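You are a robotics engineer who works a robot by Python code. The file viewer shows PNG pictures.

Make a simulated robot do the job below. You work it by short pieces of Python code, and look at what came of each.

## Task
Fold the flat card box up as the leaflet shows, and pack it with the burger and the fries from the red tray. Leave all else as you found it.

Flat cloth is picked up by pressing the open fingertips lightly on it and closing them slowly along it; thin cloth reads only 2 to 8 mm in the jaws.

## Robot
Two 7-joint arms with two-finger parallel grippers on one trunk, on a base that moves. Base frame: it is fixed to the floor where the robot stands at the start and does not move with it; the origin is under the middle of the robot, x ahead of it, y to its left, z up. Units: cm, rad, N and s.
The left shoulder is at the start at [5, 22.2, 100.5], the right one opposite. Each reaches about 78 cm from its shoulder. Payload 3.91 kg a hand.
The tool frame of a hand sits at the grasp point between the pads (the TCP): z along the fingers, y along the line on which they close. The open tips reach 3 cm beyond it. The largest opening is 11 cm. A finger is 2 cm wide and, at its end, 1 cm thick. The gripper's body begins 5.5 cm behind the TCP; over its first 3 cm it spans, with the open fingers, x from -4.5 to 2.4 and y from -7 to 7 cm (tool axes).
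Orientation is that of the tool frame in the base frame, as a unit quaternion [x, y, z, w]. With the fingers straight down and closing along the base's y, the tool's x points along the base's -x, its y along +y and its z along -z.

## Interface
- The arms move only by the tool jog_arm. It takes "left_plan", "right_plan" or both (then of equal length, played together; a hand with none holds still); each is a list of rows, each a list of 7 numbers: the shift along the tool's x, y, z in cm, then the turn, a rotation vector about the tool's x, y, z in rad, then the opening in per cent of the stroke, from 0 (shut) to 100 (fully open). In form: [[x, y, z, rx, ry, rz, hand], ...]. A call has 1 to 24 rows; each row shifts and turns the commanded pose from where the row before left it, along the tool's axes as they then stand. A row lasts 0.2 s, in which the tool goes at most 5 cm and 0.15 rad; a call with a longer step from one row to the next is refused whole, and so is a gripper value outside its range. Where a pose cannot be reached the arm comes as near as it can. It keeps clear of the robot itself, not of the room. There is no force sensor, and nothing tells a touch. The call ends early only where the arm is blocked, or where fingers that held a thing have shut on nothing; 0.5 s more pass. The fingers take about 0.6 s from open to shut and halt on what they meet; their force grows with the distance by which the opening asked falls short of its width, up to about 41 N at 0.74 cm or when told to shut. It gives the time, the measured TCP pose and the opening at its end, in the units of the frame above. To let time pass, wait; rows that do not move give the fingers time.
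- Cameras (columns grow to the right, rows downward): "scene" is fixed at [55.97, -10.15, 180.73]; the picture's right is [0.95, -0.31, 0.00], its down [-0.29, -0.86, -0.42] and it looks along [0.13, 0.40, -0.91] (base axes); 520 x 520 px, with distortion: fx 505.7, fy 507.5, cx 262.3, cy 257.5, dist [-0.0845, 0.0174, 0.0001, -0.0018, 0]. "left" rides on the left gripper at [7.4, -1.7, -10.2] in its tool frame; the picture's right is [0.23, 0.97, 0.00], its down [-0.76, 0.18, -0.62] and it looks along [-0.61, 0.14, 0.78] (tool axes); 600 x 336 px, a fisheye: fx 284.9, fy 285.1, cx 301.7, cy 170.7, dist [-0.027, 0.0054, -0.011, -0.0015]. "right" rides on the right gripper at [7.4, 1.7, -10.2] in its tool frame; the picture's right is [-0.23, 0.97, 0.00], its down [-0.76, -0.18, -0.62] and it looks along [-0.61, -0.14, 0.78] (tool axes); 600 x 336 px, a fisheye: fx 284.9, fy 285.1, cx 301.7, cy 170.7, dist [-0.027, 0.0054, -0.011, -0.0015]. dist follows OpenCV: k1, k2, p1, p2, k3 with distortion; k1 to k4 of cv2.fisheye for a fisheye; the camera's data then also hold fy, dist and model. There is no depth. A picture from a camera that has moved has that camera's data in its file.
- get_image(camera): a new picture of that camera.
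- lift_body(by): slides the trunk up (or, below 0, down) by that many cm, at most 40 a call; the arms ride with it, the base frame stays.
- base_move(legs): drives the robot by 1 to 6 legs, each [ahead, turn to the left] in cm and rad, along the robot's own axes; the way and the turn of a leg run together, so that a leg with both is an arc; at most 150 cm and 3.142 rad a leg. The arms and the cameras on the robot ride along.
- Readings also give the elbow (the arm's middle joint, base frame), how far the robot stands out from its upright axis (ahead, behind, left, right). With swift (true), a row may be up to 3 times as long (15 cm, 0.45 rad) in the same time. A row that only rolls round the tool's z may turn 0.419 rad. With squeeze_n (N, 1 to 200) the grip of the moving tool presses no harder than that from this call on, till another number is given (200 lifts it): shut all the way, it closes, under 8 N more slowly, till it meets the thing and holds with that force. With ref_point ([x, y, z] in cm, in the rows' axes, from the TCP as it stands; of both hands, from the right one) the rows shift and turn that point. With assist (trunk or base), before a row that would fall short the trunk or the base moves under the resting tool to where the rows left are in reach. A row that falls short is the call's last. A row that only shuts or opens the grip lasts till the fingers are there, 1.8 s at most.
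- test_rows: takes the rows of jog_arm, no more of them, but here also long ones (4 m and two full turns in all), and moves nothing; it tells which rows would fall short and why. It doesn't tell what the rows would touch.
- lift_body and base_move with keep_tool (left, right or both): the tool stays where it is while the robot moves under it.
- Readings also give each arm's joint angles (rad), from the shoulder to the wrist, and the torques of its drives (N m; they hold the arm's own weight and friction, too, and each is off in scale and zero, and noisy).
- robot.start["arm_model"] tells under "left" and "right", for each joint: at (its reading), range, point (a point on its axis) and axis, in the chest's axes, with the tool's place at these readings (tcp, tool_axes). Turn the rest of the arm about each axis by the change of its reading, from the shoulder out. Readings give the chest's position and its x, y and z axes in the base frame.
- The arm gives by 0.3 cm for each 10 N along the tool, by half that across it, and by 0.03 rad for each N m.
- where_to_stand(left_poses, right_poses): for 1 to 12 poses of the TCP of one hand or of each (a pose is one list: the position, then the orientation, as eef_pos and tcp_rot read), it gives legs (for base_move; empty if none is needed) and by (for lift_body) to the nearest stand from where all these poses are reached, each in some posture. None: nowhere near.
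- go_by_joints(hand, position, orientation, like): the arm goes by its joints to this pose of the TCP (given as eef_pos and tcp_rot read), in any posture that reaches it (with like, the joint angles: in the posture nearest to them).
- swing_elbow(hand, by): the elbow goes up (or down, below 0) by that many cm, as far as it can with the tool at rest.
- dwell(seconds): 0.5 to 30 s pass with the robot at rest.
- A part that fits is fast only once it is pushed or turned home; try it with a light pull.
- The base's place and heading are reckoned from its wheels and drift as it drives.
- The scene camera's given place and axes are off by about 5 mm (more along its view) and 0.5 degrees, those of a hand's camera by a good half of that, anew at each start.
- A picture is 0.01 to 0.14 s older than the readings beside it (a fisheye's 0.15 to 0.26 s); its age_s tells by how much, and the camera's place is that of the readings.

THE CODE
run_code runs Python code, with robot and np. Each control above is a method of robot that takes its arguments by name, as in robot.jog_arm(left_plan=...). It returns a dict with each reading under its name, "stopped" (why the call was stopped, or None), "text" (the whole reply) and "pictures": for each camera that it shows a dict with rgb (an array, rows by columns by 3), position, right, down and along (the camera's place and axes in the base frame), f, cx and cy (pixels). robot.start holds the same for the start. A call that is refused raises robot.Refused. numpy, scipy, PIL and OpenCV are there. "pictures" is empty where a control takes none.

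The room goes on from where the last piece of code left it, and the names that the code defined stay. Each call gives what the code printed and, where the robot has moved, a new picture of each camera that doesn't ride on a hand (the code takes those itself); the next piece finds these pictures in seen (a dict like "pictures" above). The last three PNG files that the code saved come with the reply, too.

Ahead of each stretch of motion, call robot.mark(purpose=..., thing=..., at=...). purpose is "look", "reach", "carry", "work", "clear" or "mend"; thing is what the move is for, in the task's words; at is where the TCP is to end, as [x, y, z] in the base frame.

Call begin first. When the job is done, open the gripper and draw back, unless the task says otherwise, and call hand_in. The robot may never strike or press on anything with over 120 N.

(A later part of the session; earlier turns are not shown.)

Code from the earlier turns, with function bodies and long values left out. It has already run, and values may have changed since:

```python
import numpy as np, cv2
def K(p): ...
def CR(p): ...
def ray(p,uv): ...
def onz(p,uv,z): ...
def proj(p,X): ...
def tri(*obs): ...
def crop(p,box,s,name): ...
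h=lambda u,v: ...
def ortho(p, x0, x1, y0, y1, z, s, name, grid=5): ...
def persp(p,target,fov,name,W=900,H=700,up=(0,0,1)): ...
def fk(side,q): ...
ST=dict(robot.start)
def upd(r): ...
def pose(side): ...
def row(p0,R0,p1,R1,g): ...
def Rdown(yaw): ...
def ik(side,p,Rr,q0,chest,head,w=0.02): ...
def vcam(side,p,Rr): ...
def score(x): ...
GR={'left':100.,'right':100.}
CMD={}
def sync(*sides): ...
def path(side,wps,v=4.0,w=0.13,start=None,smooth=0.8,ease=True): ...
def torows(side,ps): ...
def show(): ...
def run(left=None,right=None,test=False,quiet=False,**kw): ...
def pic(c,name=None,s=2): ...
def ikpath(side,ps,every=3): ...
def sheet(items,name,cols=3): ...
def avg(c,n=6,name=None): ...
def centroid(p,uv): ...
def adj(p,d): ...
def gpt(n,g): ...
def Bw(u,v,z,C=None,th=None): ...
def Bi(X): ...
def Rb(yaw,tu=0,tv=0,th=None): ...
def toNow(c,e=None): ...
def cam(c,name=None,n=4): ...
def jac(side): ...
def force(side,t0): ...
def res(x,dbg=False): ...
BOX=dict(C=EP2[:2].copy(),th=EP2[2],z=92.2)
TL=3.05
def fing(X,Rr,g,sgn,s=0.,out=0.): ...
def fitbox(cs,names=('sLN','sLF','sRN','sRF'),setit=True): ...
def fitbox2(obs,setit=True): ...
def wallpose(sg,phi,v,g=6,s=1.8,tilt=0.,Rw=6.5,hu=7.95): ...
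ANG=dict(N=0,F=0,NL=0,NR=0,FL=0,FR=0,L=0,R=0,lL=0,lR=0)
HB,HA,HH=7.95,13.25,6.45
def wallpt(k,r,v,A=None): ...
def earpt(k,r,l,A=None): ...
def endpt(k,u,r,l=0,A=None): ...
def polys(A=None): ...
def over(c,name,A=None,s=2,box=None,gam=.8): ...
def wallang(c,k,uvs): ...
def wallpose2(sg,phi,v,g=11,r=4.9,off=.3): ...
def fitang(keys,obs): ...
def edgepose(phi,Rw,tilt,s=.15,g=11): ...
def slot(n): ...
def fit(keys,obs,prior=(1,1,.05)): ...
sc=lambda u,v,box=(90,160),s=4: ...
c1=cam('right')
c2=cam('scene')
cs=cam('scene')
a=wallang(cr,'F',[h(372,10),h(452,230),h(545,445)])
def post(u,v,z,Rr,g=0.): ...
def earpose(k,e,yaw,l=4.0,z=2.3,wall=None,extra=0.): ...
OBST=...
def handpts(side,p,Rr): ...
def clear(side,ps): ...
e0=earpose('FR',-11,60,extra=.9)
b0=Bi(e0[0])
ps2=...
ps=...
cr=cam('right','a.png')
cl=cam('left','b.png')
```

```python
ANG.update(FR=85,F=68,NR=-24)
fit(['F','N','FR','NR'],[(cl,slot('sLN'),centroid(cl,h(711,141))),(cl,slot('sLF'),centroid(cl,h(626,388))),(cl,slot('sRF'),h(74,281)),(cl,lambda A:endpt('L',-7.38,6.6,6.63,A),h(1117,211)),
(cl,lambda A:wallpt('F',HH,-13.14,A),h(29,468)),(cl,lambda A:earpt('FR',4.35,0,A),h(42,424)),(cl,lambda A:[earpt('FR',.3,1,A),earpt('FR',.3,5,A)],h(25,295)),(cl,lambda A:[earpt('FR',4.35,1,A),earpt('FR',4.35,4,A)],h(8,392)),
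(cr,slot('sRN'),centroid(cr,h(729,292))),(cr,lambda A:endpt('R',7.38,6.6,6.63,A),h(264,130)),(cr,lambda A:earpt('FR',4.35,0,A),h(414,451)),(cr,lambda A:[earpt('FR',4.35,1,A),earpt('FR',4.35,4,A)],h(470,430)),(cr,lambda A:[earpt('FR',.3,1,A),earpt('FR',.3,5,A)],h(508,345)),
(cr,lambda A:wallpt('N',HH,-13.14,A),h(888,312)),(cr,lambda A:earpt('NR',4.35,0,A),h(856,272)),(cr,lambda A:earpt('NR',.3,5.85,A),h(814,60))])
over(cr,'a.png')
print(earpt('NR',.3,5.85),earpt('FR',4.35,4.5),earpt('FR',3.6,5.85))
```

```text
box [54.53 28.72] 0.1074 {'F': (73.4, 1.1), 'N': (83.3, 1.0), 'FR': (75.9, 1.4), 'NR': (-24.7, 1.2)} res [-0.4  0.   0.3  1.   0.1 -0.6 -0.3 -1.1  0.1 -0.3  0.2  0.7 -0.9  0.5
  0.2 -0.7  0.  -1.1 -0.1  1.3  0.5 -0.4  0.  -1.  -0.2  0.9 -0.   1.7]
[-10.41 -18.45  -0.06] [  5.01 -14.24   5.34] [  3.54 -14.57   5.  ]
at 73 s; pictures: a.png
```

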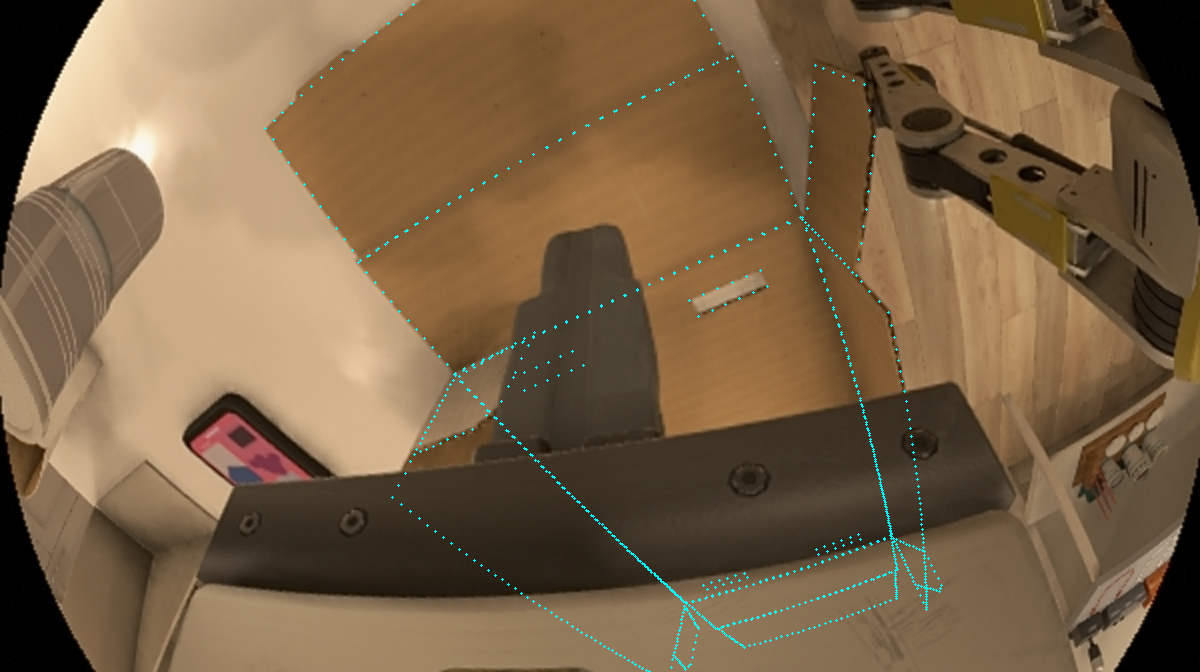

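```python
e0=earpose('NR',-24,90,extra=1.0);b0=Bi(e0[0]);print(b0)
ps=path('right',[post(-7,-17.6,5.8,Rb(84),0),post(b0[0],b0[1]-.6,5.7,Rb(90),0),e0],v=3,smooth=.4)
ps2=[earpose('NR',e,90,wall=w) for e,w in ((-12,84),(8,85),(30,86),(52,86),(74,85),(95,84),(115,83),(132,82),(145,81),(152,80))]
ps2+=[ps2[-1]]*4
print([Bi(p[0]).round(1).tolist() for p in ps+ps2]);clear('right',ps+ps2);run(right=ps+ps2,test=True)
run(right=ps,quiet=True)
robot.mark(purpose='work',thing='near right ear of the card box',at=ps2[-1][0].tolist())
run(right=ps2);c1=cam('right','c.png');print(ST['right_elbow'])
ps=[earpose('NR',e,90) for e in (140,122,104,86)]+[post(-2.6,-16.2,2.9,Rb(86)),post(-.6,-15.6,4.5,Rb(79))]
run(right=ps)
cr=cam('right','a.png');cl=cam('left','b.png')
```

```text
[-12.45 -15.66   5.35]
[[-2.7, -17.7, 8.4], [-5.0, -17.6, 8.6], [-7.6, -17.4, 8.8], [-10.1, -16.8, 8.8], [-12.2, -16.2, 8.3], [-12.4, -15.8, 6.3], [-12.4, -15.7, 5.3], [-10.7, -16.7, 5.3], [-9.2, -17.3, 5.3], [-7.6, -17.5, 5.3], [-6.0, -16.9, 5.3], [-4.8, -15.6, 5.3], [-4.2, -14.0, 5.3], [-4.1, -12.8, 5.3], [-4.4, -11.7, 5.3], [-4.9, -10.8, 5.3], [-5.2, -10.3, 5.3], [-5.2, -10.3, 5.3], [-5.2, -10.3, 5.3], [-5.2, -10.3, 5.3], [-5.2, -10.3, 5.3]]
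{'clear': 10.1, 'cstraw': 13.5, 'yellow': 8.5, 'ystraw': 9.4}
TEST 21 every row is in reach
left [53.16 38.43 95.15] err [ 0.15 -0.21  0.65] rot err [0.001, -0.01, 0.004] gap 10.99 q [ 1.73  0.48 -2.07  1.85  1.59 -1.13  1.34] tau [ 4.31 -0.78  1.21  0.03  0.07  0.36  0.19]
right [50.37 18.04 97.59] err [-0.05  0.18  0.04] rot err [-0.004, -0.002, 0.006] gap 0.0 q [ 1.85  0.54 -2.11  2.05  1.62 -1.12 -0.14] tau [11.55 -0.55  3.8   0.    0.05 -0.02  0.08]
t 77.6 chest [13.64, 24.99, 122.84] base [13.56, 25.33, 0.095]
[47.81, -7.85, 129.17]
left [53.16 38.43 95.15] err [ 0.15 -0.21  0.65] rot err [0.001, -0.01, 0.004] gap 10.99 q [ 1.73  0.48 -2.07  1.85  1.59 -1.13  1.34] tau [ 4.23 -0.41  1.22  0.33  0.06  0.53  0.11]
right [55.65 13.09 99.81] err [ 0.04 -0.05  0.06] rot err [-0.006, 0.0, 0.005] gap 0.0 q [ 1.89  0.67 -2.11  1.93  1.71 -1.18 -0.23] tau [11.83 -2.36  4.2  -0.21 -0.02 -0.03  0.12]
t 79.3 chest [13.72, 25.04, 123.05] base [13.56, 25.33, 0.095]
at 79 s; pictures: scene, c.png, a.png, b.png
```

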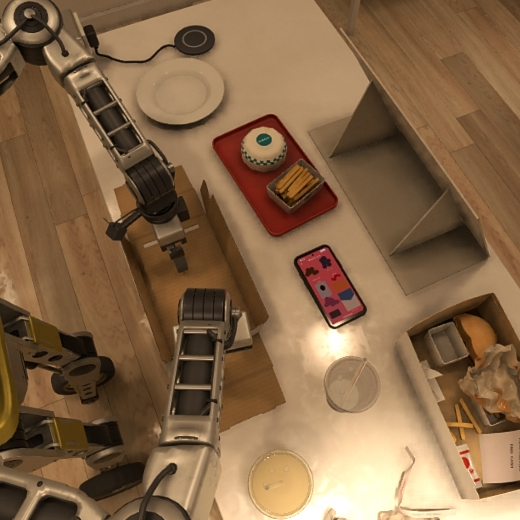

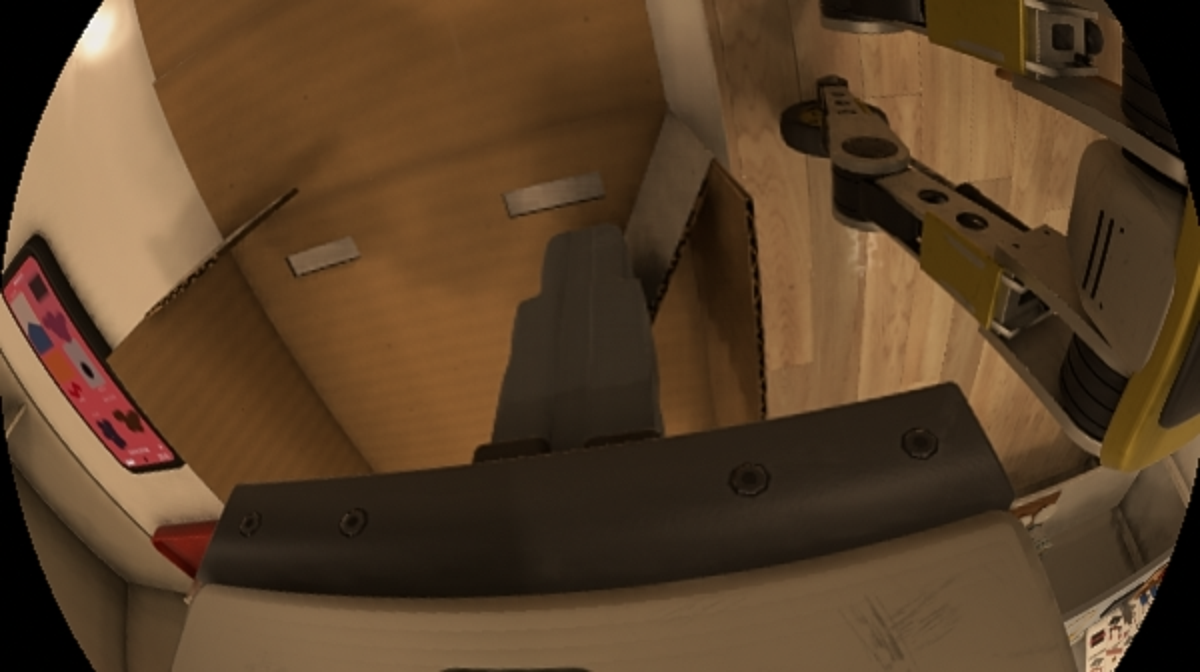

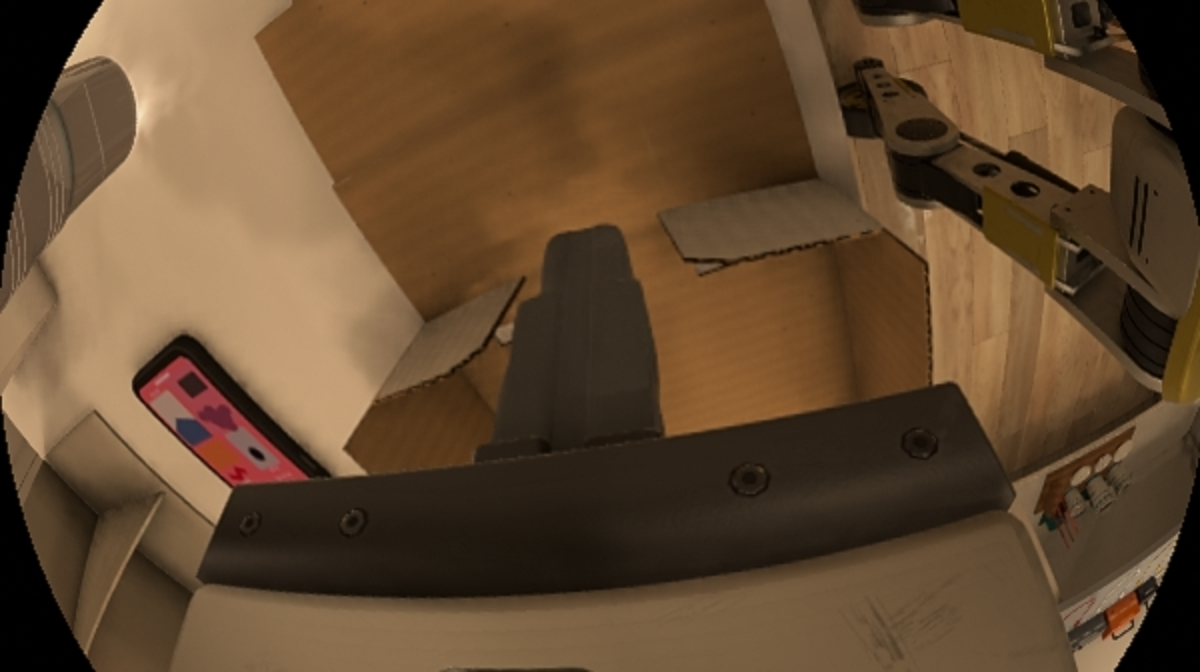

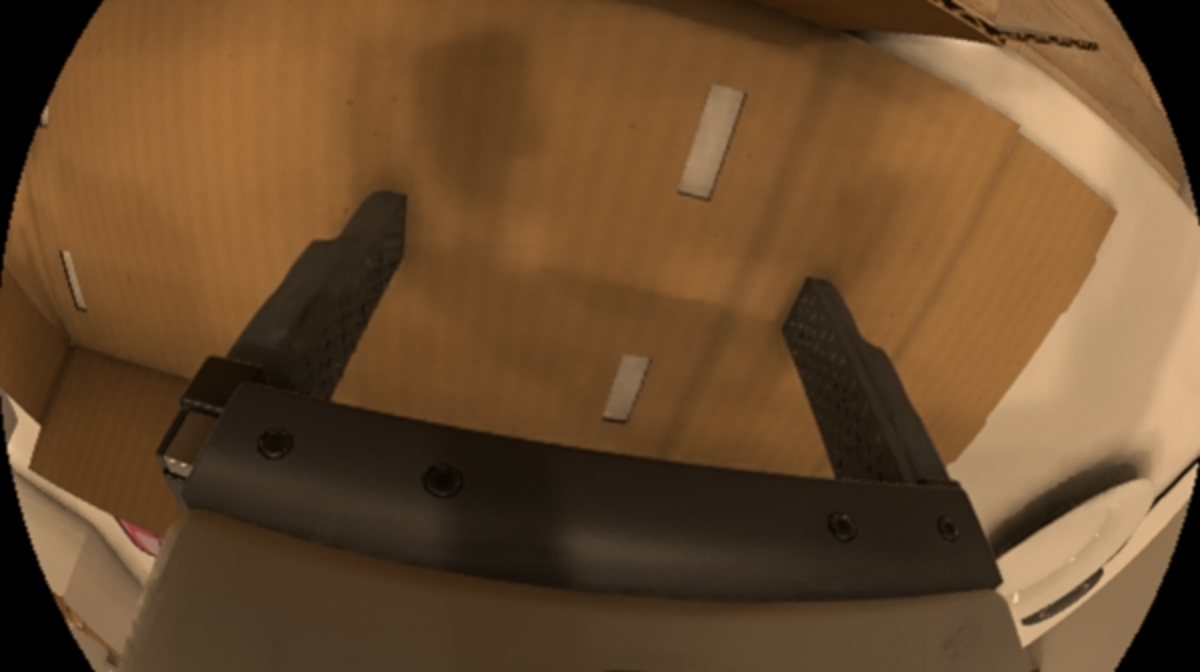

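```python
W=lambda k,v:(lambda A:wallpt(k,HH,v*13.14,A))
E=lambda k,r,l:(lambda A:earpt(k,r,l,A))
WL=lambda k:(lambda A:[wallpt(k,HH,-9,A),wallpt(k,HH,9,A)])
EL=lambda k,r=4.35:(lambda A:[earpt(k,r,1,A),earpt(k,r,4,A)])
LC=lambda k,su:(lambda A:endpt(k,su*7.38,6.6,6.63,A))
ANG.update(NR=150)
fit(['F','N','FR','NR'],[(c1,slot('sRN'),centroid(c1,h(553,195))),(c1,slot('sRF'),centroid(c1,h(323,257))),(c1,W('N',-1),h(749,198)),(c1,E('NR',4.35,0),h(714,158)),(c1,EL('NR'),h(660,295)),(c1,W('F',-1),h(107,360)),(c1,E('FR',.3,5.85),h(297,189))])
ANG.update(NR=85)
fit(['F','N','FR','NR','NL'],[(cl,slot('sLN'),centroid(cl,h(711,141))),(cl,slot('sLF'),centroid(cl,h(626,388))),(cl,slot('sRF'),h(74,281)),(cl,LC('L',-1),h(1117,211)),(cl,W('F',-1),h(29,468)),(cl,W('N',1),h(1003,43)),(cl,E('NL',3.6,5.85),h(1098,46)),
(cr,LC('R',1),h(254,38)),(cr,W('N',-1),h(926,262)),(cr,E('NR',4.35,0),h(884,229)),(cr,E('NR',.3,5.85),h(657,214)),(cr,E('NR',3.6,5.85),h(685,260)),(cr,W('F',-1),h(342,449)),(cr,E('FR',4.35,0),h(375,402)),(cr,E('FR',.3,5.85),h(525,276))])
```

```text
box [54.86 28.75] 0.1056 {'F': (75.5, 1.7), 'N': (80.2, 1.7), 'FR': (78.0, 0.9), 'NR': (150.3, 1.1)} res [ 2.5 -1.4 -3.2  0.2  0.5 -0.3 -1.1  1.2 -0.   0.1  0.2 -0.   0. ]
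box [54.7  28.64] 0.1024 {'F': (73.3, 1.1), 'N': (81.8, 0.6), 'FR': (77.9, 1.1), 'NR': (78.4, 0.8), 'NL': (-24.3, 0.6)} res [ 0.5  0.6  0.5  1.3 -0.4 -0.6  0.1 -0.2 -0.1 -0.1 -0.6 -0.3 -0.4  0.
 -0.4 -2.  -1.5  0.2 -0.5 -0.5  1.6 -0.1  0.7 -0.1  2.5  0.2 -0.1  0.9
 -0.8  0.6]
at 79 s; pictures: none, as the robot has not moved
```

```python
print('table edge',Bi(onz(cl,[h(1030,63),h(1150,170)],92.0)),Bi(onz(cr,[h(815,20),h(850,170)],92.0)))
TE=np.array([onz(cl,h(1030,63),92.0),onz(cr,h(815,20),92.0)])
p,Rr=CMD['left'];du=Bw(-4.6,0,0)-Bw(0,0,0)
pl=path('left',[(p+du+[0,0,.2],Rr,100)],v=.55)
pr=path('right',[post(-1.2,-14.6,7.4,Rb(62),0),post(-3.6,-9.5,7.4,Rb(0),8)],v=3,w=.14)
print(len(pl),len(pr));run(left=pl,right=pr,test=True)
robot.mark(purpose='work',thing='card box (draw its end flaps over the counter edge)',at=pl[-1][0].tolist())
run(left=pl,right=pr)
cr=cam('right','a.png');cl=cam('left','b.png');cs=cam('scene')
```

```text
table edge [[-10.02  19.85  -0.2 ]
 [ -9.92  28.15  -0.2 ]] [[ -9.34 -18.59  -0.2 ]
 [ -9.15 -13.    -0.2 ]]
10 12
TEST 12 every row is in reach
left [48.84 38.13 95.24] err [ 0.41 -0.04  0.54] rot err [0.001, -0.016, -0.002] gap 10.99 q [ 1.75  0.52 -2.08  2.03  1.51 -1.12  1.5 ] tau [ 3.86 -1.72  1.3   2.82  1.23  0.05  0.05]
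right [ 52.17  18.77 102.73] err [ 0.08 -0.06  0.08] rot err [0.002, -0.002, -0.004] gap 8.0 q [ 2.01  0.5  -2.11  2.    1.81 -1.14  1.33] tau [11.85 -0.41  4.06 -1.16  0.09 -0.07  0.02]
t 82.9 chest [13.78, 25.14, 122.96] base [13.56, 25.33, 0.095]
at 83 s; pictures: scene, a.png, b.png
```

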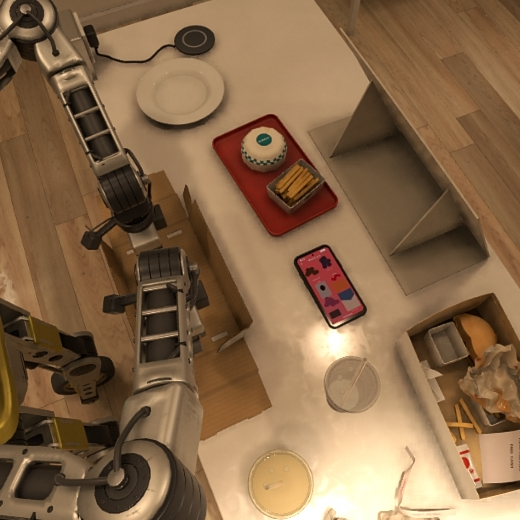

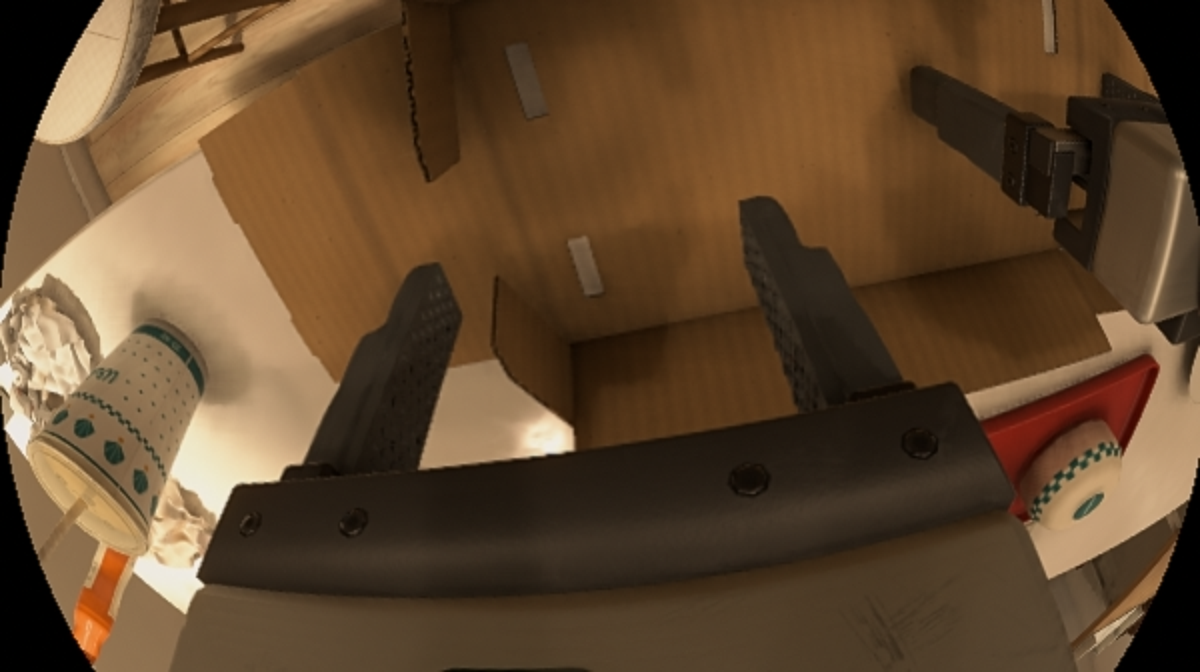

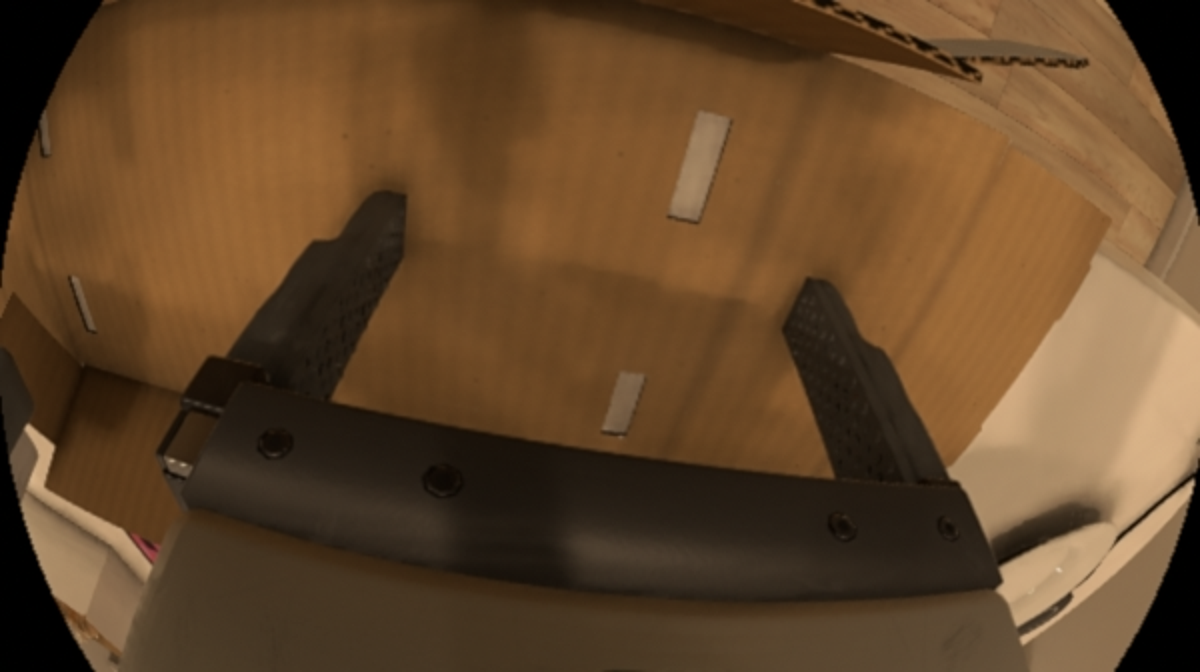

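```python
BOX['C']=Bw(-3.3,0,0)[:2]
fit(['F','N','FR','NR','NL'],[(cl,slot('sLN'),centroid(cl,h(699,166))),(cl,slot('sLF'),centroid(cl,h(623,403))),(cl,slot('sRF'),h(83,304)),(cl,LC('L',-1),h(1112,220)),(cl,W('F',-1),h(44,487)),(cl,W('N',1),h(980,78)),(cl,E('NL',3.6,5.85),h(1087,64)),
(cr,slot('sRN'),centroid(cr,h(527,80))),(cr,slot('sRF'),centroid(cr,h(586,266))),(cr,LC('R',-1),h(198,140)),(cr,W('F',1),h(1112,349)),(cr,E('NR',.3,5.85),h(459,160)),(cr,E('NR',3.6,5.85),h(429,182)),(cr,E('FR',.3,5.85),h(497,276))])
TE=np.array([onz(cl,h(1100,253),92.0),onz(cr,h(198,152),92.0)])
print('table edge',Bi(TE),Bi(onz(cr,h(90,225),92)),Bi(onz(cl,h(1190,305),92)))
print(Bi(pose('left')[0]),Bi(pose('right')[0]),ST['left_elbow'],ST['right_elbow'])
```

```text
box [51.35 28.47] 0.1317 {'F': (73.6, 1.1), 'N': (81.6, 0.6), 'FR': (76.2, 1.1), 'NR': (76.6, 0.8), 'NL': (-23.5, 0.6)} res [ 0.6  1.   0.7  1.1 -0.4 -0.3 -0.1 -1.  -0.5 -0.4 -0.7 -0.1  0.1 -0.
 -0.1 -0.   0.5  1.9  0.1  0.5 -0.7 -0.3 -0.5 -1.3  0.3 -1.   0.2  0.4]
table edge [[ -6.    27.17  -0.2 ]
 [ -6.89 -26.98  -0.2 ]] [ -7.09 -38.17  -0.2 ] [-6.38 38.04 -0.2 ]
[-1.22  9.9   3.04] [-0.46 -9.73 10.53] [42.0, 63.15, 126.88] [46.63, -7.12, 133.49]
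at 83 s; pictures: none, as the robot has not moved
```

```python
b=Bi(pose('left')[0])
pl=path('left',[post(b[0],b[1],1.5,CMD['left'][1],10.5),post(2.5,14.8,5.8,Rb(-1.5),1.5),post(12.3,16.6,5.9,Rb(-1.5),0)],v=3,smooth=.5)
pr=path('right',[post(0,-7,3,Rb(0),8),post(0,-7,.3,Rb(0),8)],v=2.5)+[post(0,-7,z,Rb(0),8) for z in (-.2,-.5)]+[post(-1.3*t,-7,-.5,Rb(-1.9*t),8) for t in (.25,.5,.75,1)]+[post(-1.0,-7,-.6,Rb(-1.7),8)]
print(len(pl),len(pr));run(left=pl,right=pr,test=True)
robot.mark(purpose='reach',thing='far left ear of the card box (right hand holds the floor)',at=pl[-1][0].tolist())
run(left=pl,right=pr)
cr=cam('right','a.png');cl=cam('left','b.png');cs=cam('scene')
```

```text
9 12
TEST 12 every row is in reach
left [ 61.46  46.52 100.98] err [ 0.09 -0.03 -0.17] rot err [0.004, -0.006, -0.001] gap 0.0 q [ 1.8   0.58 -2.01  1.54  1.78 -1.27  0.9 ] tau [ 8.95 -1.33  4.35 -1.42  0.1   0.02 -0.04]
right [51.39 21.5  95.29] err [0.11 0.1  0.64] rot err [-0.002, -0.008, -0.004] gap 7.99 q [ 1.86  0.35 -2.2   1.94  1.66 -0.98  1.46] tau [ 7.16 -1.27  1.3   0.76  0.34  0.03  0.2 ]
t 86.2 chest [13.74, 25.17, 122.96] base [13.56, 25.33, 0.095]
at 86 s; pictures: scene, a.png, b.png
```

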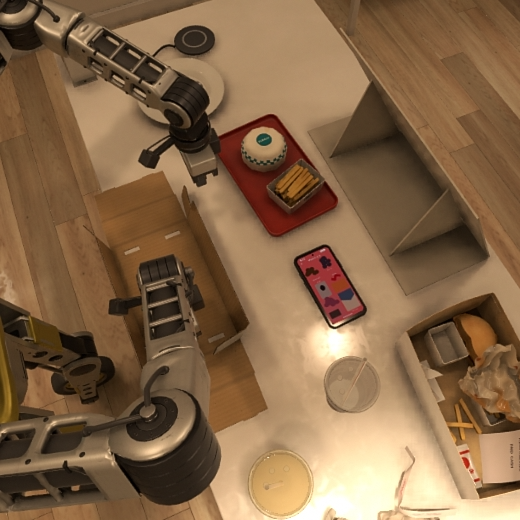

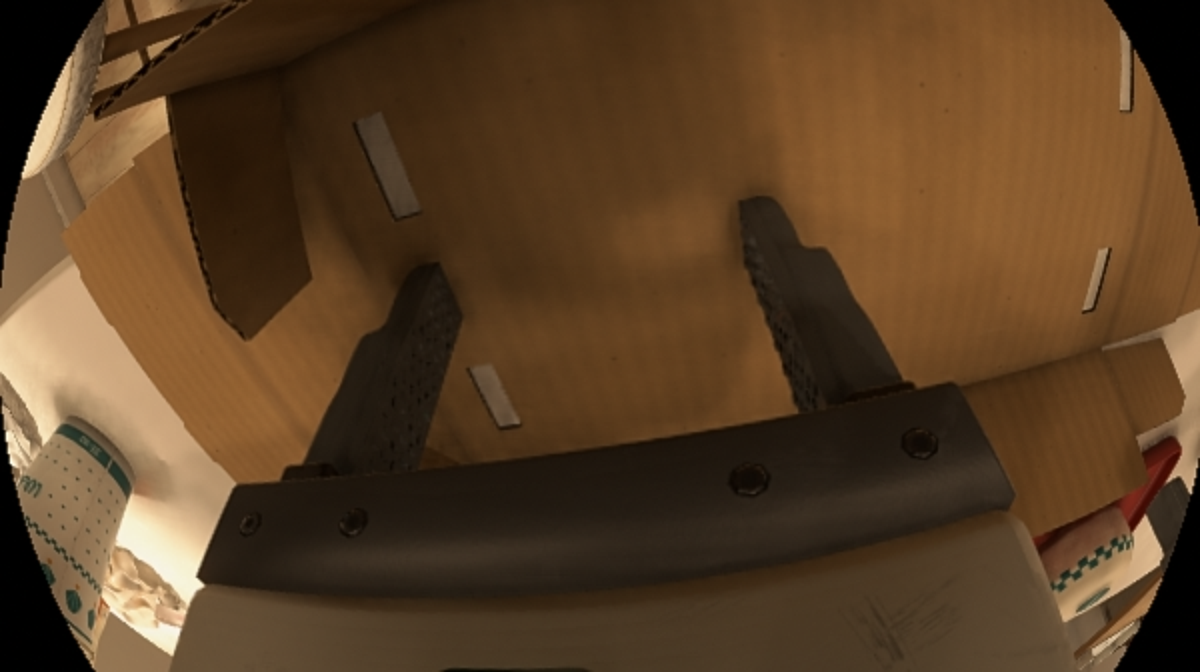

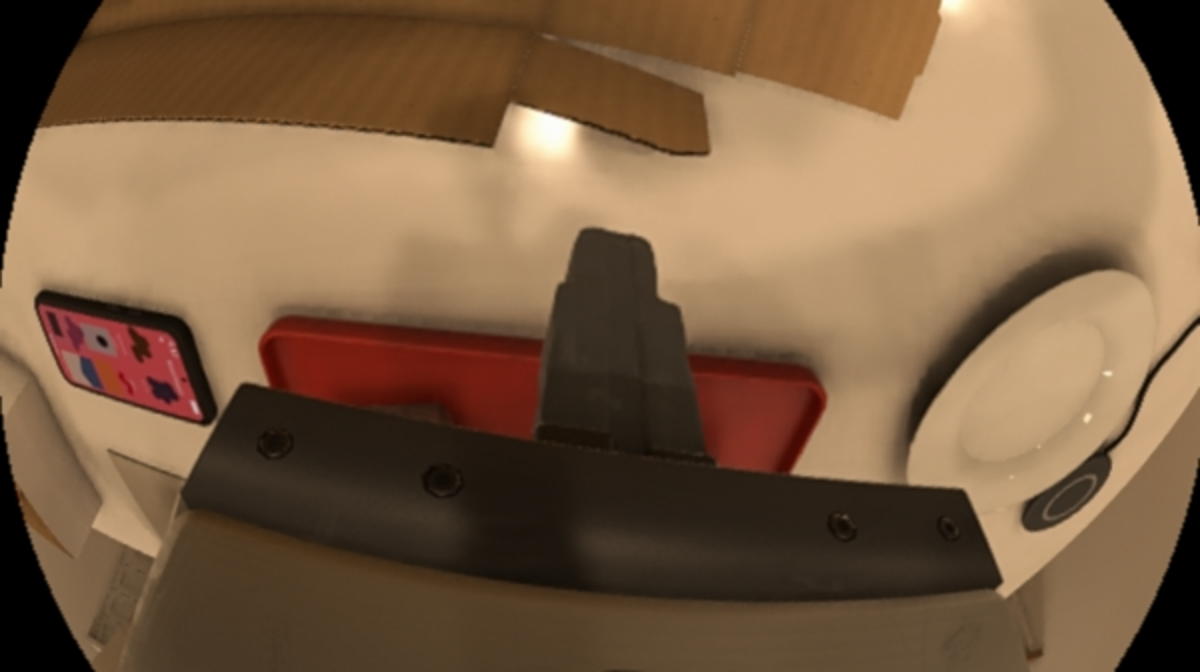

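```python
def robs(cr): return [(cr,slot('sRN'),centroid(cr,h(389,165))),(cr,slot('sRF'),centroid(cr,h(496,396))),(cr,slot('sLF'),h(1096,280)),(cr,LC('R',-1),h(62,234))]
fit(['F','N','FL'],robs(cr)+[(cr,W('N',-1),h(96,118)),(cl,W('F',1),h(493,147)),(cl,E('FL',4.35,0),h(511,101)),(cl,E('FL',3.6,5.85),h(709,153)),(cl,E('FL',.3,5.85),h(702,93)),(cl,LC('L',1),h(899,120)),(cs,slot('sLN'),centroid(cs,(132,250))),(cs,slot('sLF'),centroid(cs,(173,235))),(cs,LC('L',-1),(94.5,196)),(cs,LC('R',1),(267.5,409))])
print('table edge',Bi(TE))
e0=earpose('FL',ANG['FL'],0,extra=.9)
ps=path('left',[e0],v=2.2,ease=False)
ps+=[earpose('FL',e,0,wall=w) for e,w in ((0,74),(18,76),(38,77),(58,77),(78,76),(98,74),(118,73),(135,72),(150,70),(160,68))]
ps2=[earpose('FL',e,0) for e in (147,129,110,92)]+[post(3.8,16.6,2.8,Rb(0)),post(.8,17.5,4.4,Rb(0)),post(-2.6,17.7,5.5,Rb(0)),post(-6,17.6,5.9,Rb(0)),post(-9.2,17,5.9,Rb(0)),post(-11.7,16.3,5.7,Rb(0))]
print([Bi(p[0]).round(1).tolist() for p in ps+ps2]);run(left=ps+ps2,test=True)
robot.mark(purpose='work',thing='far left ear of the card box',at=ps[-1][0].tolist())
run(left=ps);c1=cam('left');c2=cam('right','c.png')
robot.mark(purpose='reach',thing='near left ear of the card box',at=ps2[-1][0].tolist())
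ps2+=[post(-12.5,15.8,4.2,Rb(0)),earpose('NL',-24,0,extra=1.0)]
run(left=ps2)
cr=cam('right','a.png');cl=cam('left','b.png');cs=cam('scene')
```

```text
box [50.88 28.53] 0.1185 {'F': (71.4, 1.1), 'N': (82.0, 0.6), 'FL': (-8.4, 0.9)} res [ 0.1  0.1  0.3  0.9 -0.1 -0.1 -0.7 -0.3  0.1 -0.   0.2  0.2 -0.3 -0.1
 -0.5 -0.9 -0.1  0.3  1.  -0.  -0.   0.3  0.6  0.   0.   0.  -0.5 -0.4]
table edge [[ -5.89  26.98  -0.2 ]
 [ -6.07 -27.18  -0.2 ]]
[[12.5, 16.7, 7.1], [12.4, 16.6, 5.3], [10.4, 17.1, 5.3], [9.2, 17.5, 5.3], [7.7, 17.4, 5.3], [6.2, 16.7, 5.3], [5.2, 15.4, 5.3], [4.8, 13.9, 5.3], [4.7, 12.7, 5.3], [4.9, 11.6, 5.3], [5.5, 10.6, 5.3], [6.2, 10.0, 5.3], [5.3, 10.8, 5.3], [4.9, 12.0, 5.3], [4.9, 13.2, 5.3], [5.1, 14.3, 5.3], [3.8, 16.6, 5.8], [0.8, 17.5, 7.5], [-2.6, 17.7, 8.5], [-6.0, 17.6, 9.0], [-9.2, 17.0, 9.0], [-11.7, 16.3, 8.7]]
TEST 22 left hand would fall short: row 22 (row 22: joint 4 at its end (1 is at the shoulder); short by 0.7 cm and 0.0 rad; the last pose is in reach with the trunk moved by -10.0 cm; with assist the robot looks for a place from which the rows are in reach)
left [55.91 39.1  97.49] err [ 0.1  -0.11 -0.06] rot err [0.002, -0.004, 0.004] gap 0.0 q [ 1.76  0.49 -2.02  1.76  1.67 -1.19  1.23] tau [ 8.53  0.24  4.28 -0.48  0.04  0.1  -0.02]
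right [51.39 21.5  95.29] err [0.11 0.1  0.64] rot err [-0.002, -0.008, -0.004] gap 7.99 q [ 1.86  0.35 -2.2   1.94  1.66 -0.98  1.46] tau [ 7.18 -1.62  1.34  0.59  0.33 -0.01  0.21]
t 88.9 chest [13.74, 25.16, 122.92] base [13.56, 25.33, 0.095]
STOPPED time_s: 91.4
left_eef_pos: [38.04, 43.4, 100.85]
left_tcp_rot: [-0.058, 0.998, 0.001, 0.003]
left_finger_gap: 0.0
left_joint angles: [1.932, 0.843, -2.091, 2.513, 1.51, -1.237, 1.642]
left_joint torques: [5.33, -0.98, 3.24, 0.34, 0.14, -0.01, -0.05]
left_elbow: [34.81, 70.26, 129.46]
left hand out of reach, approached as far as the arm can: row 10 (row 10: joint 4 at its end (1 is at the shoulder); short by 0.5 cm and 0.0 rad)
right_eef_pos: [51.38, 21.5, 95.29]
right_tcp_rot: [-0.053, 0.999, 0.001, 0.004]
right_finger_gap: 7.99
right_joint angles: [1.862, 0.347, -2.204, 1.936, 1.658, -0.984, 1.461]
right_joint torques: [7.2, -0.64, 1.38, 0.84, 0.26, 0.18, 0.14]
right_elbow: [49.16, -2.51, 129.97]
left joints allow a turn about the tool's z of: [4.538, -1.396]
trunk travel left (down, up): [-47.1, 1.1]
robot x, y, heading: [13.56, 25.33, 0.095]
stands out: [41.6, 29.3, 50.2, 37.5]
chest position: [13.74, 25.17, 122.91]
chest axes: [[0.9957, 0.0921, 0.0006], [-0.0921, 0.9957, -0.0002], [-0.0006, 0.0001, 1.0]]
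left [ 38.04  43.4  100.85] err [1.43 0.8  3.3 ] rot err [-0.002, -0.006, 0.002] gap 0.0 q [ 1.93  0.84 -2.09  2.51  1.51 -1.24  1.64] tau [ 5.33 -0.98  3.24  0.34  0.14 -0.01 -0.05]
right [51.38 21.5  95.29] err [0.1  0.1  0.64] rot err [-0.002, -0.008, -0.004] gap 7.99 q [ 1.86  0.35 -2.2   1.94  1.66 -0.98  1.46] tau [ 7.2  -0.64  1.38  0.84  0.26  0.18  0.14]
t 91.4 chest [13.74, 25.17, 122.91] base [13.56, 25.33, 0.095]
Traceback (most recent call last):
  File "code54", line 14, in <module>
    run(left=ps2)
    ~~~^^^^^^^^^^
  File "code9", line 41, in run
    print('STOPPED',r['text']);show();raise RuntimeError('stopped')
                                      ^^^^^^^^^^^^^^^^^^^^^^^^^^^^^
RuntimeError: stopped
at 91 s; pictures: scene, c.png
```

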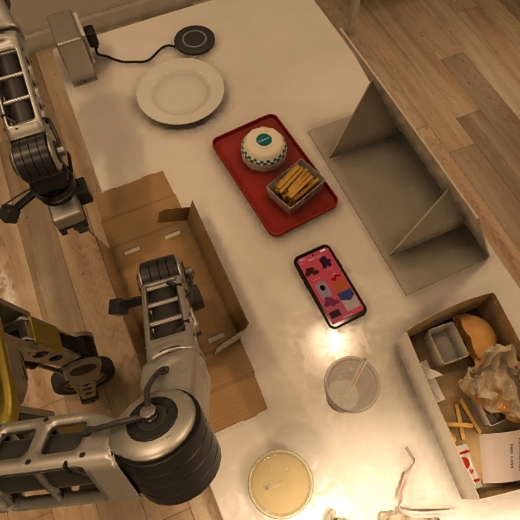

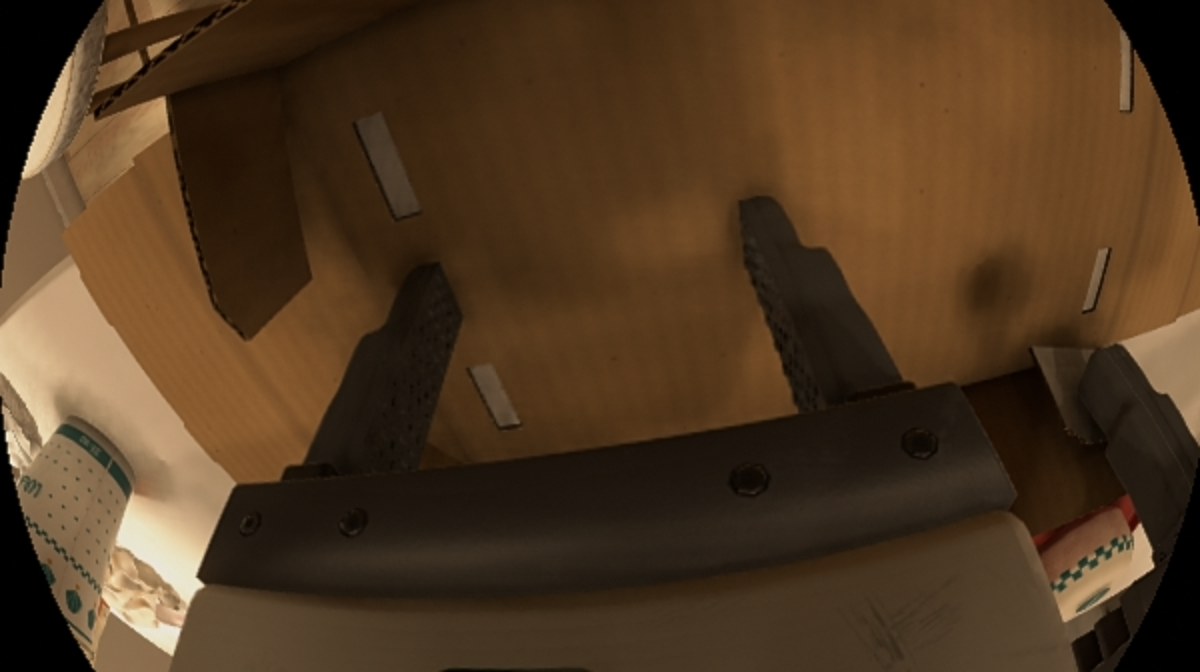

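```python
def go(left=None,right=None,**kw):
    pl={s:list(x) for s,x in (('left',left),('right',right)) if x};n=max(map(len,pl.values()))
    for s in pl: pl[s]+=[pl[s][-1]]*(n-len(pl[s]))
    idx=np.unique(np.linspace(0,n-1,min(n,24)).round().astype(int))
    t=robot.test_rows(**{s+'_plan':torows(s,[pl[s][i] for i in idx]) for s in pl})['text']
    if 'every row is in reach' not in t: raise RuntimeError(t)
    return run(left=left,right=right,**kw)
robot.mark(purpose='reach',thing='near left ear of the card box',at=earpose('NL',-24,0,extra=1.0)[0].tolist())
r=upd(robot.base_move(legs=[[-7,0]],keep_tool='both'));print(r['text']);sync()
cr=cam('right','a.png');cl=cam('left','b.png');cs=cam('scene')
```

```text
time_s: 93.4
left_eef_pos: [38.07, 43.47, 100.95]
left_tcp_rot: [-0.058, 0.998, 0.0, 0.002]
left_finger_gap: 0.0
left_joint angles: [1.915, 0.803, -2.075, 2.258, 1.597, -1.229, 1.414]
left_joint torques: [6.6, -1.49, 3.58, 0.23, -0.02, 0.05, 0.06]
left_elbow: [29.02, 69.23, 129.3]
right_eef_pos: [51.33, 21.51, 95.11]
right_tcp_rot: [-0.053, 0.999, 0.001, 0.001]
right_finger_gap: 7.99
right_joint angles: [1.785, 0.319, -2.15, 1.648, 1.763, -1.056, 1.201]
right_joint torques: [9.38, -0.26, 1.84, -0.76, -0.22, 0.57, 0.18]
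right_elbow: [42.71, -2.15, 127.97]
trunk travel left (down, up): [-47.1, 1.1]
robot x, y, heading: [7.34, 24.44, 0.094]
stands out: [48.4, 29.3, 49.3, 36.9]
chest position: [6.85, 24.4, 122.95]
chest axes: [[0.9957, 0.0923, 0.0011], [-0.0923, 0.9957, 0.0], [-0.0011, -0.0001, 1.0]]
at 93 s; pictures: scene, a.png, b.png
```

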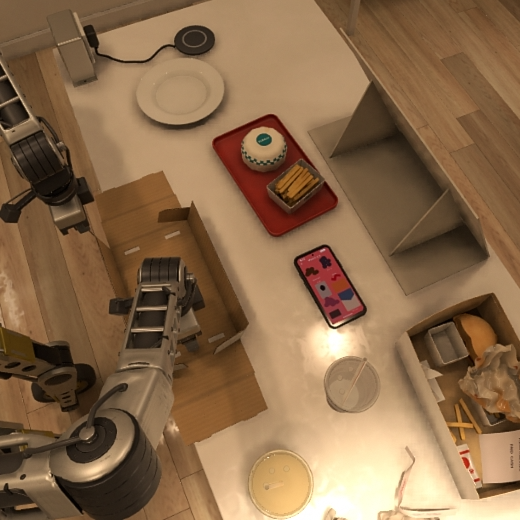

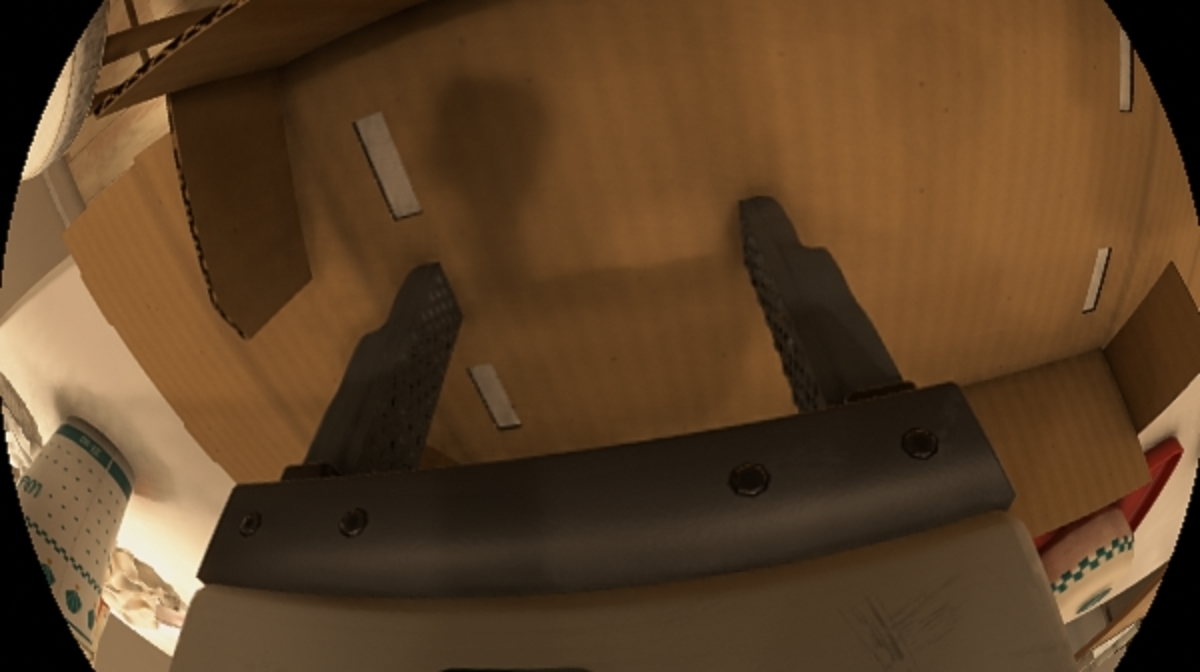

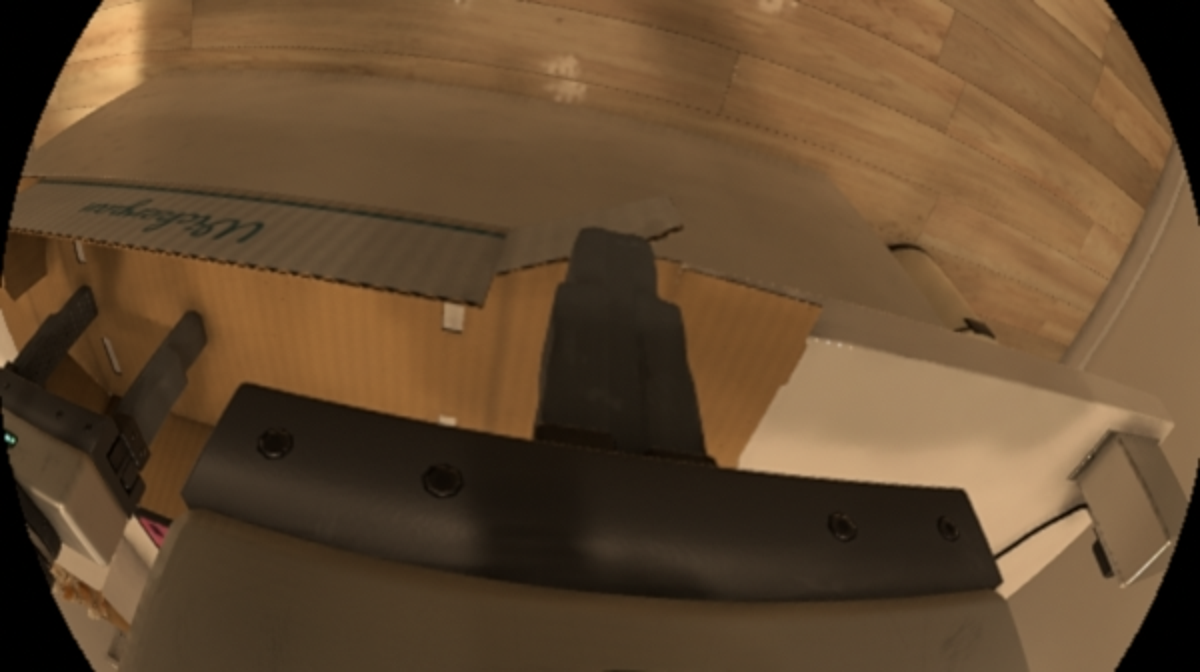

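```python
CMD['right']=(np.array([51.3,21.45,94.65]),CMD['right'][1])
ANG['FL']=80
fit(['F','N','FL','NL'],robs(cr)+[(cr,W('N',-1),h(96,116)),(cr,W('F',1),h(1150,483)),(cr,E('FL',.3,5.85),h(1172,262)),(cl,W('N',1),h(483,306)),(cl,E('NL',3.6,5.85),h(683,228)),(cl,LC('L',-1),h(823,304)),(cl,slot('sRF'),h(113,355))])
print('table edge',Bi(onz(cl,[h(812,339),h(1000,372)],92.0)))
e0=earpose('NL',ANG['NL'],0,extra=1.0)
ps=[post(-12.3,16.0,5.3,Rb(0)),post(-12.5,15.8,3.8,Rb(0)),e0]
ps+=[earpose('NL',e,0,wall=w) for e,w in ((-12,83),(8,84),(30,85),(52,85),(74,84),(95,83),(116,82),(135,81),(150,79),(160,77))]
robot.mark(purpose='work',thing='near left ear of the card box',at=ps[-1][0].tolist())
go(left=ps);c1=cam('left')
def corner(sv,u,v,z,tu,tv,g=0.):
    """leading tip corner (far side, inboard finger's back) at box point (u, sv*v, z)"""
    Rr=Rb(0,tu,-sv*tv);return (Bw(u,sv*v,z)-Rr.apply([-1,-sv*(g/2+.85),TL]),Rr,g/11*100)
ps2=[earpose('NL',e,0) for e in (147,129,110,92)]
ps2+=path('left',[post(-4,17,2.8,Rb(0,5,-2)),corner(1,-8.9,23,1.8,30,10)],start=ps2[-1],v=2.2,smooth=.6)
robot.mark(purpose='reach',thing='left end wall of the card box',at=ps2[-1][0].tolist())
go(left=ps2)
cr=cam('right','a.png');cl=cam('left');over(cl,'b.png');cs=cam('scene')
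```

```text
box [50.53 28.52] 0.1199 {'F': (73.5, 1.3), 'N': (82.1, 0.5), 'FL': (79.7, 3.0), 'NL': (-23.6, 0.9)} res [-0.2  0.1  0.   1.1  0.1 -0.3 -0.5 -0.4  0.3 -0.1  0.3 -1.2 -0.   0.6
 -0.1 -0.1 -1.1  0.1  1.1  0.3  0.  -0.3]
table edge [[-5.52 26.93 -0.2 ]
 [-6.04 39.63 -0.2 ]]
left [43.56 37.62 97.45] err [-0.02 -0.07 -0.1 ] rot err [0.0, -0.004, 0.004] gap 0.0 q [ 1.78  0.52 -2.04  1.98  1.6  -1.17  1.43] tau [ 8.12  0.36  3.93  0.21  0.09  0.01 -0.01]
right [51.36 21.55 95.12] err [0.06 0.1  0.47] rot err [0.0, 0.0, 0.0] gap 8.0 q [ 1.79  0.32 -2.15  1.65  1.76 -1.06  1.21] tau [12.18 -0.46  3.5  -0.47  0.04  0.05  0.01]
t 96.6 chest [6.96, 24.44, 123.01] base [7.33, 24.44, 0.094]
Traceback (most recent call last):
  File "code56", line 17, in <module>
    go(left=ps2)
    ~~^^^^^^^^^^
  File "code55", line 7, in go
    if 'every row is in reach' not in t: raise RuntimeError(t)
                                         ^^^^^^^^^^^^^^^^^^^^^
RuntimeError: left hand would fall short: row 12 (row 12: joint 4 at its end (1 is at the shoulder); short by 0.9 cm and 0.035 rad; the last pose is in reach with the trunk moved by -25.0 cm; with assist the robot looks for a place from which the rows are in reach)
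at 97 s; pictures: scene
```

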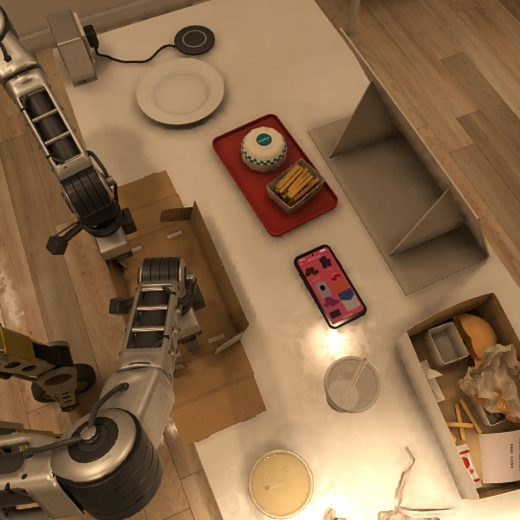

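```python
sync('right');pr=[(CMD['right'][0]+[0,0,-.55],CMD['right'][1],GR['right'])]
ps2=[earpose('NL',e,0) for e in (147,129,110,92)]
ps2+=path('left',[post(-4,17,2.8,Rb(0,5,-4)),corner(1,-8.5,23.1,1.2,24,22)],start=ps2[-1],v=2.2,smooth=.6)
go(left=ps2,right=pr)
ANG['NL']=80
cr=cam('right','a.png');cl=cam('left');over(cl,'b.png');cs=cam('scene')
```

```text
left [37.28 52.18 95.26] err [ 0.11  0.06 -0.03] rot err [0.0, 0.0, 0.002] gap 0.0 q [ 1.67  1.54 -2.2   2.38  1.04 -0.67  0.94] tau [ 3.48 -1.84  3.54  2.14  0.08  0.43  0.09]
right [51.36 21.55 95.11] err [0.   0.   0.54] rot err [0.0, -0.002, -0.0] gap 8.0 q [ 1.78  0.32 -2.15  1.65  1.76 -1.06  1.2 ] tau [ 8.86 -1.94  2.04 -0.33 -0.05  0.46  0.08]
t 99.5 chest [6.84, 24.49, 122.86] base [7.33, 24.44, 0.094]
at 99 s; pictures: scene, a.png, b.png
```

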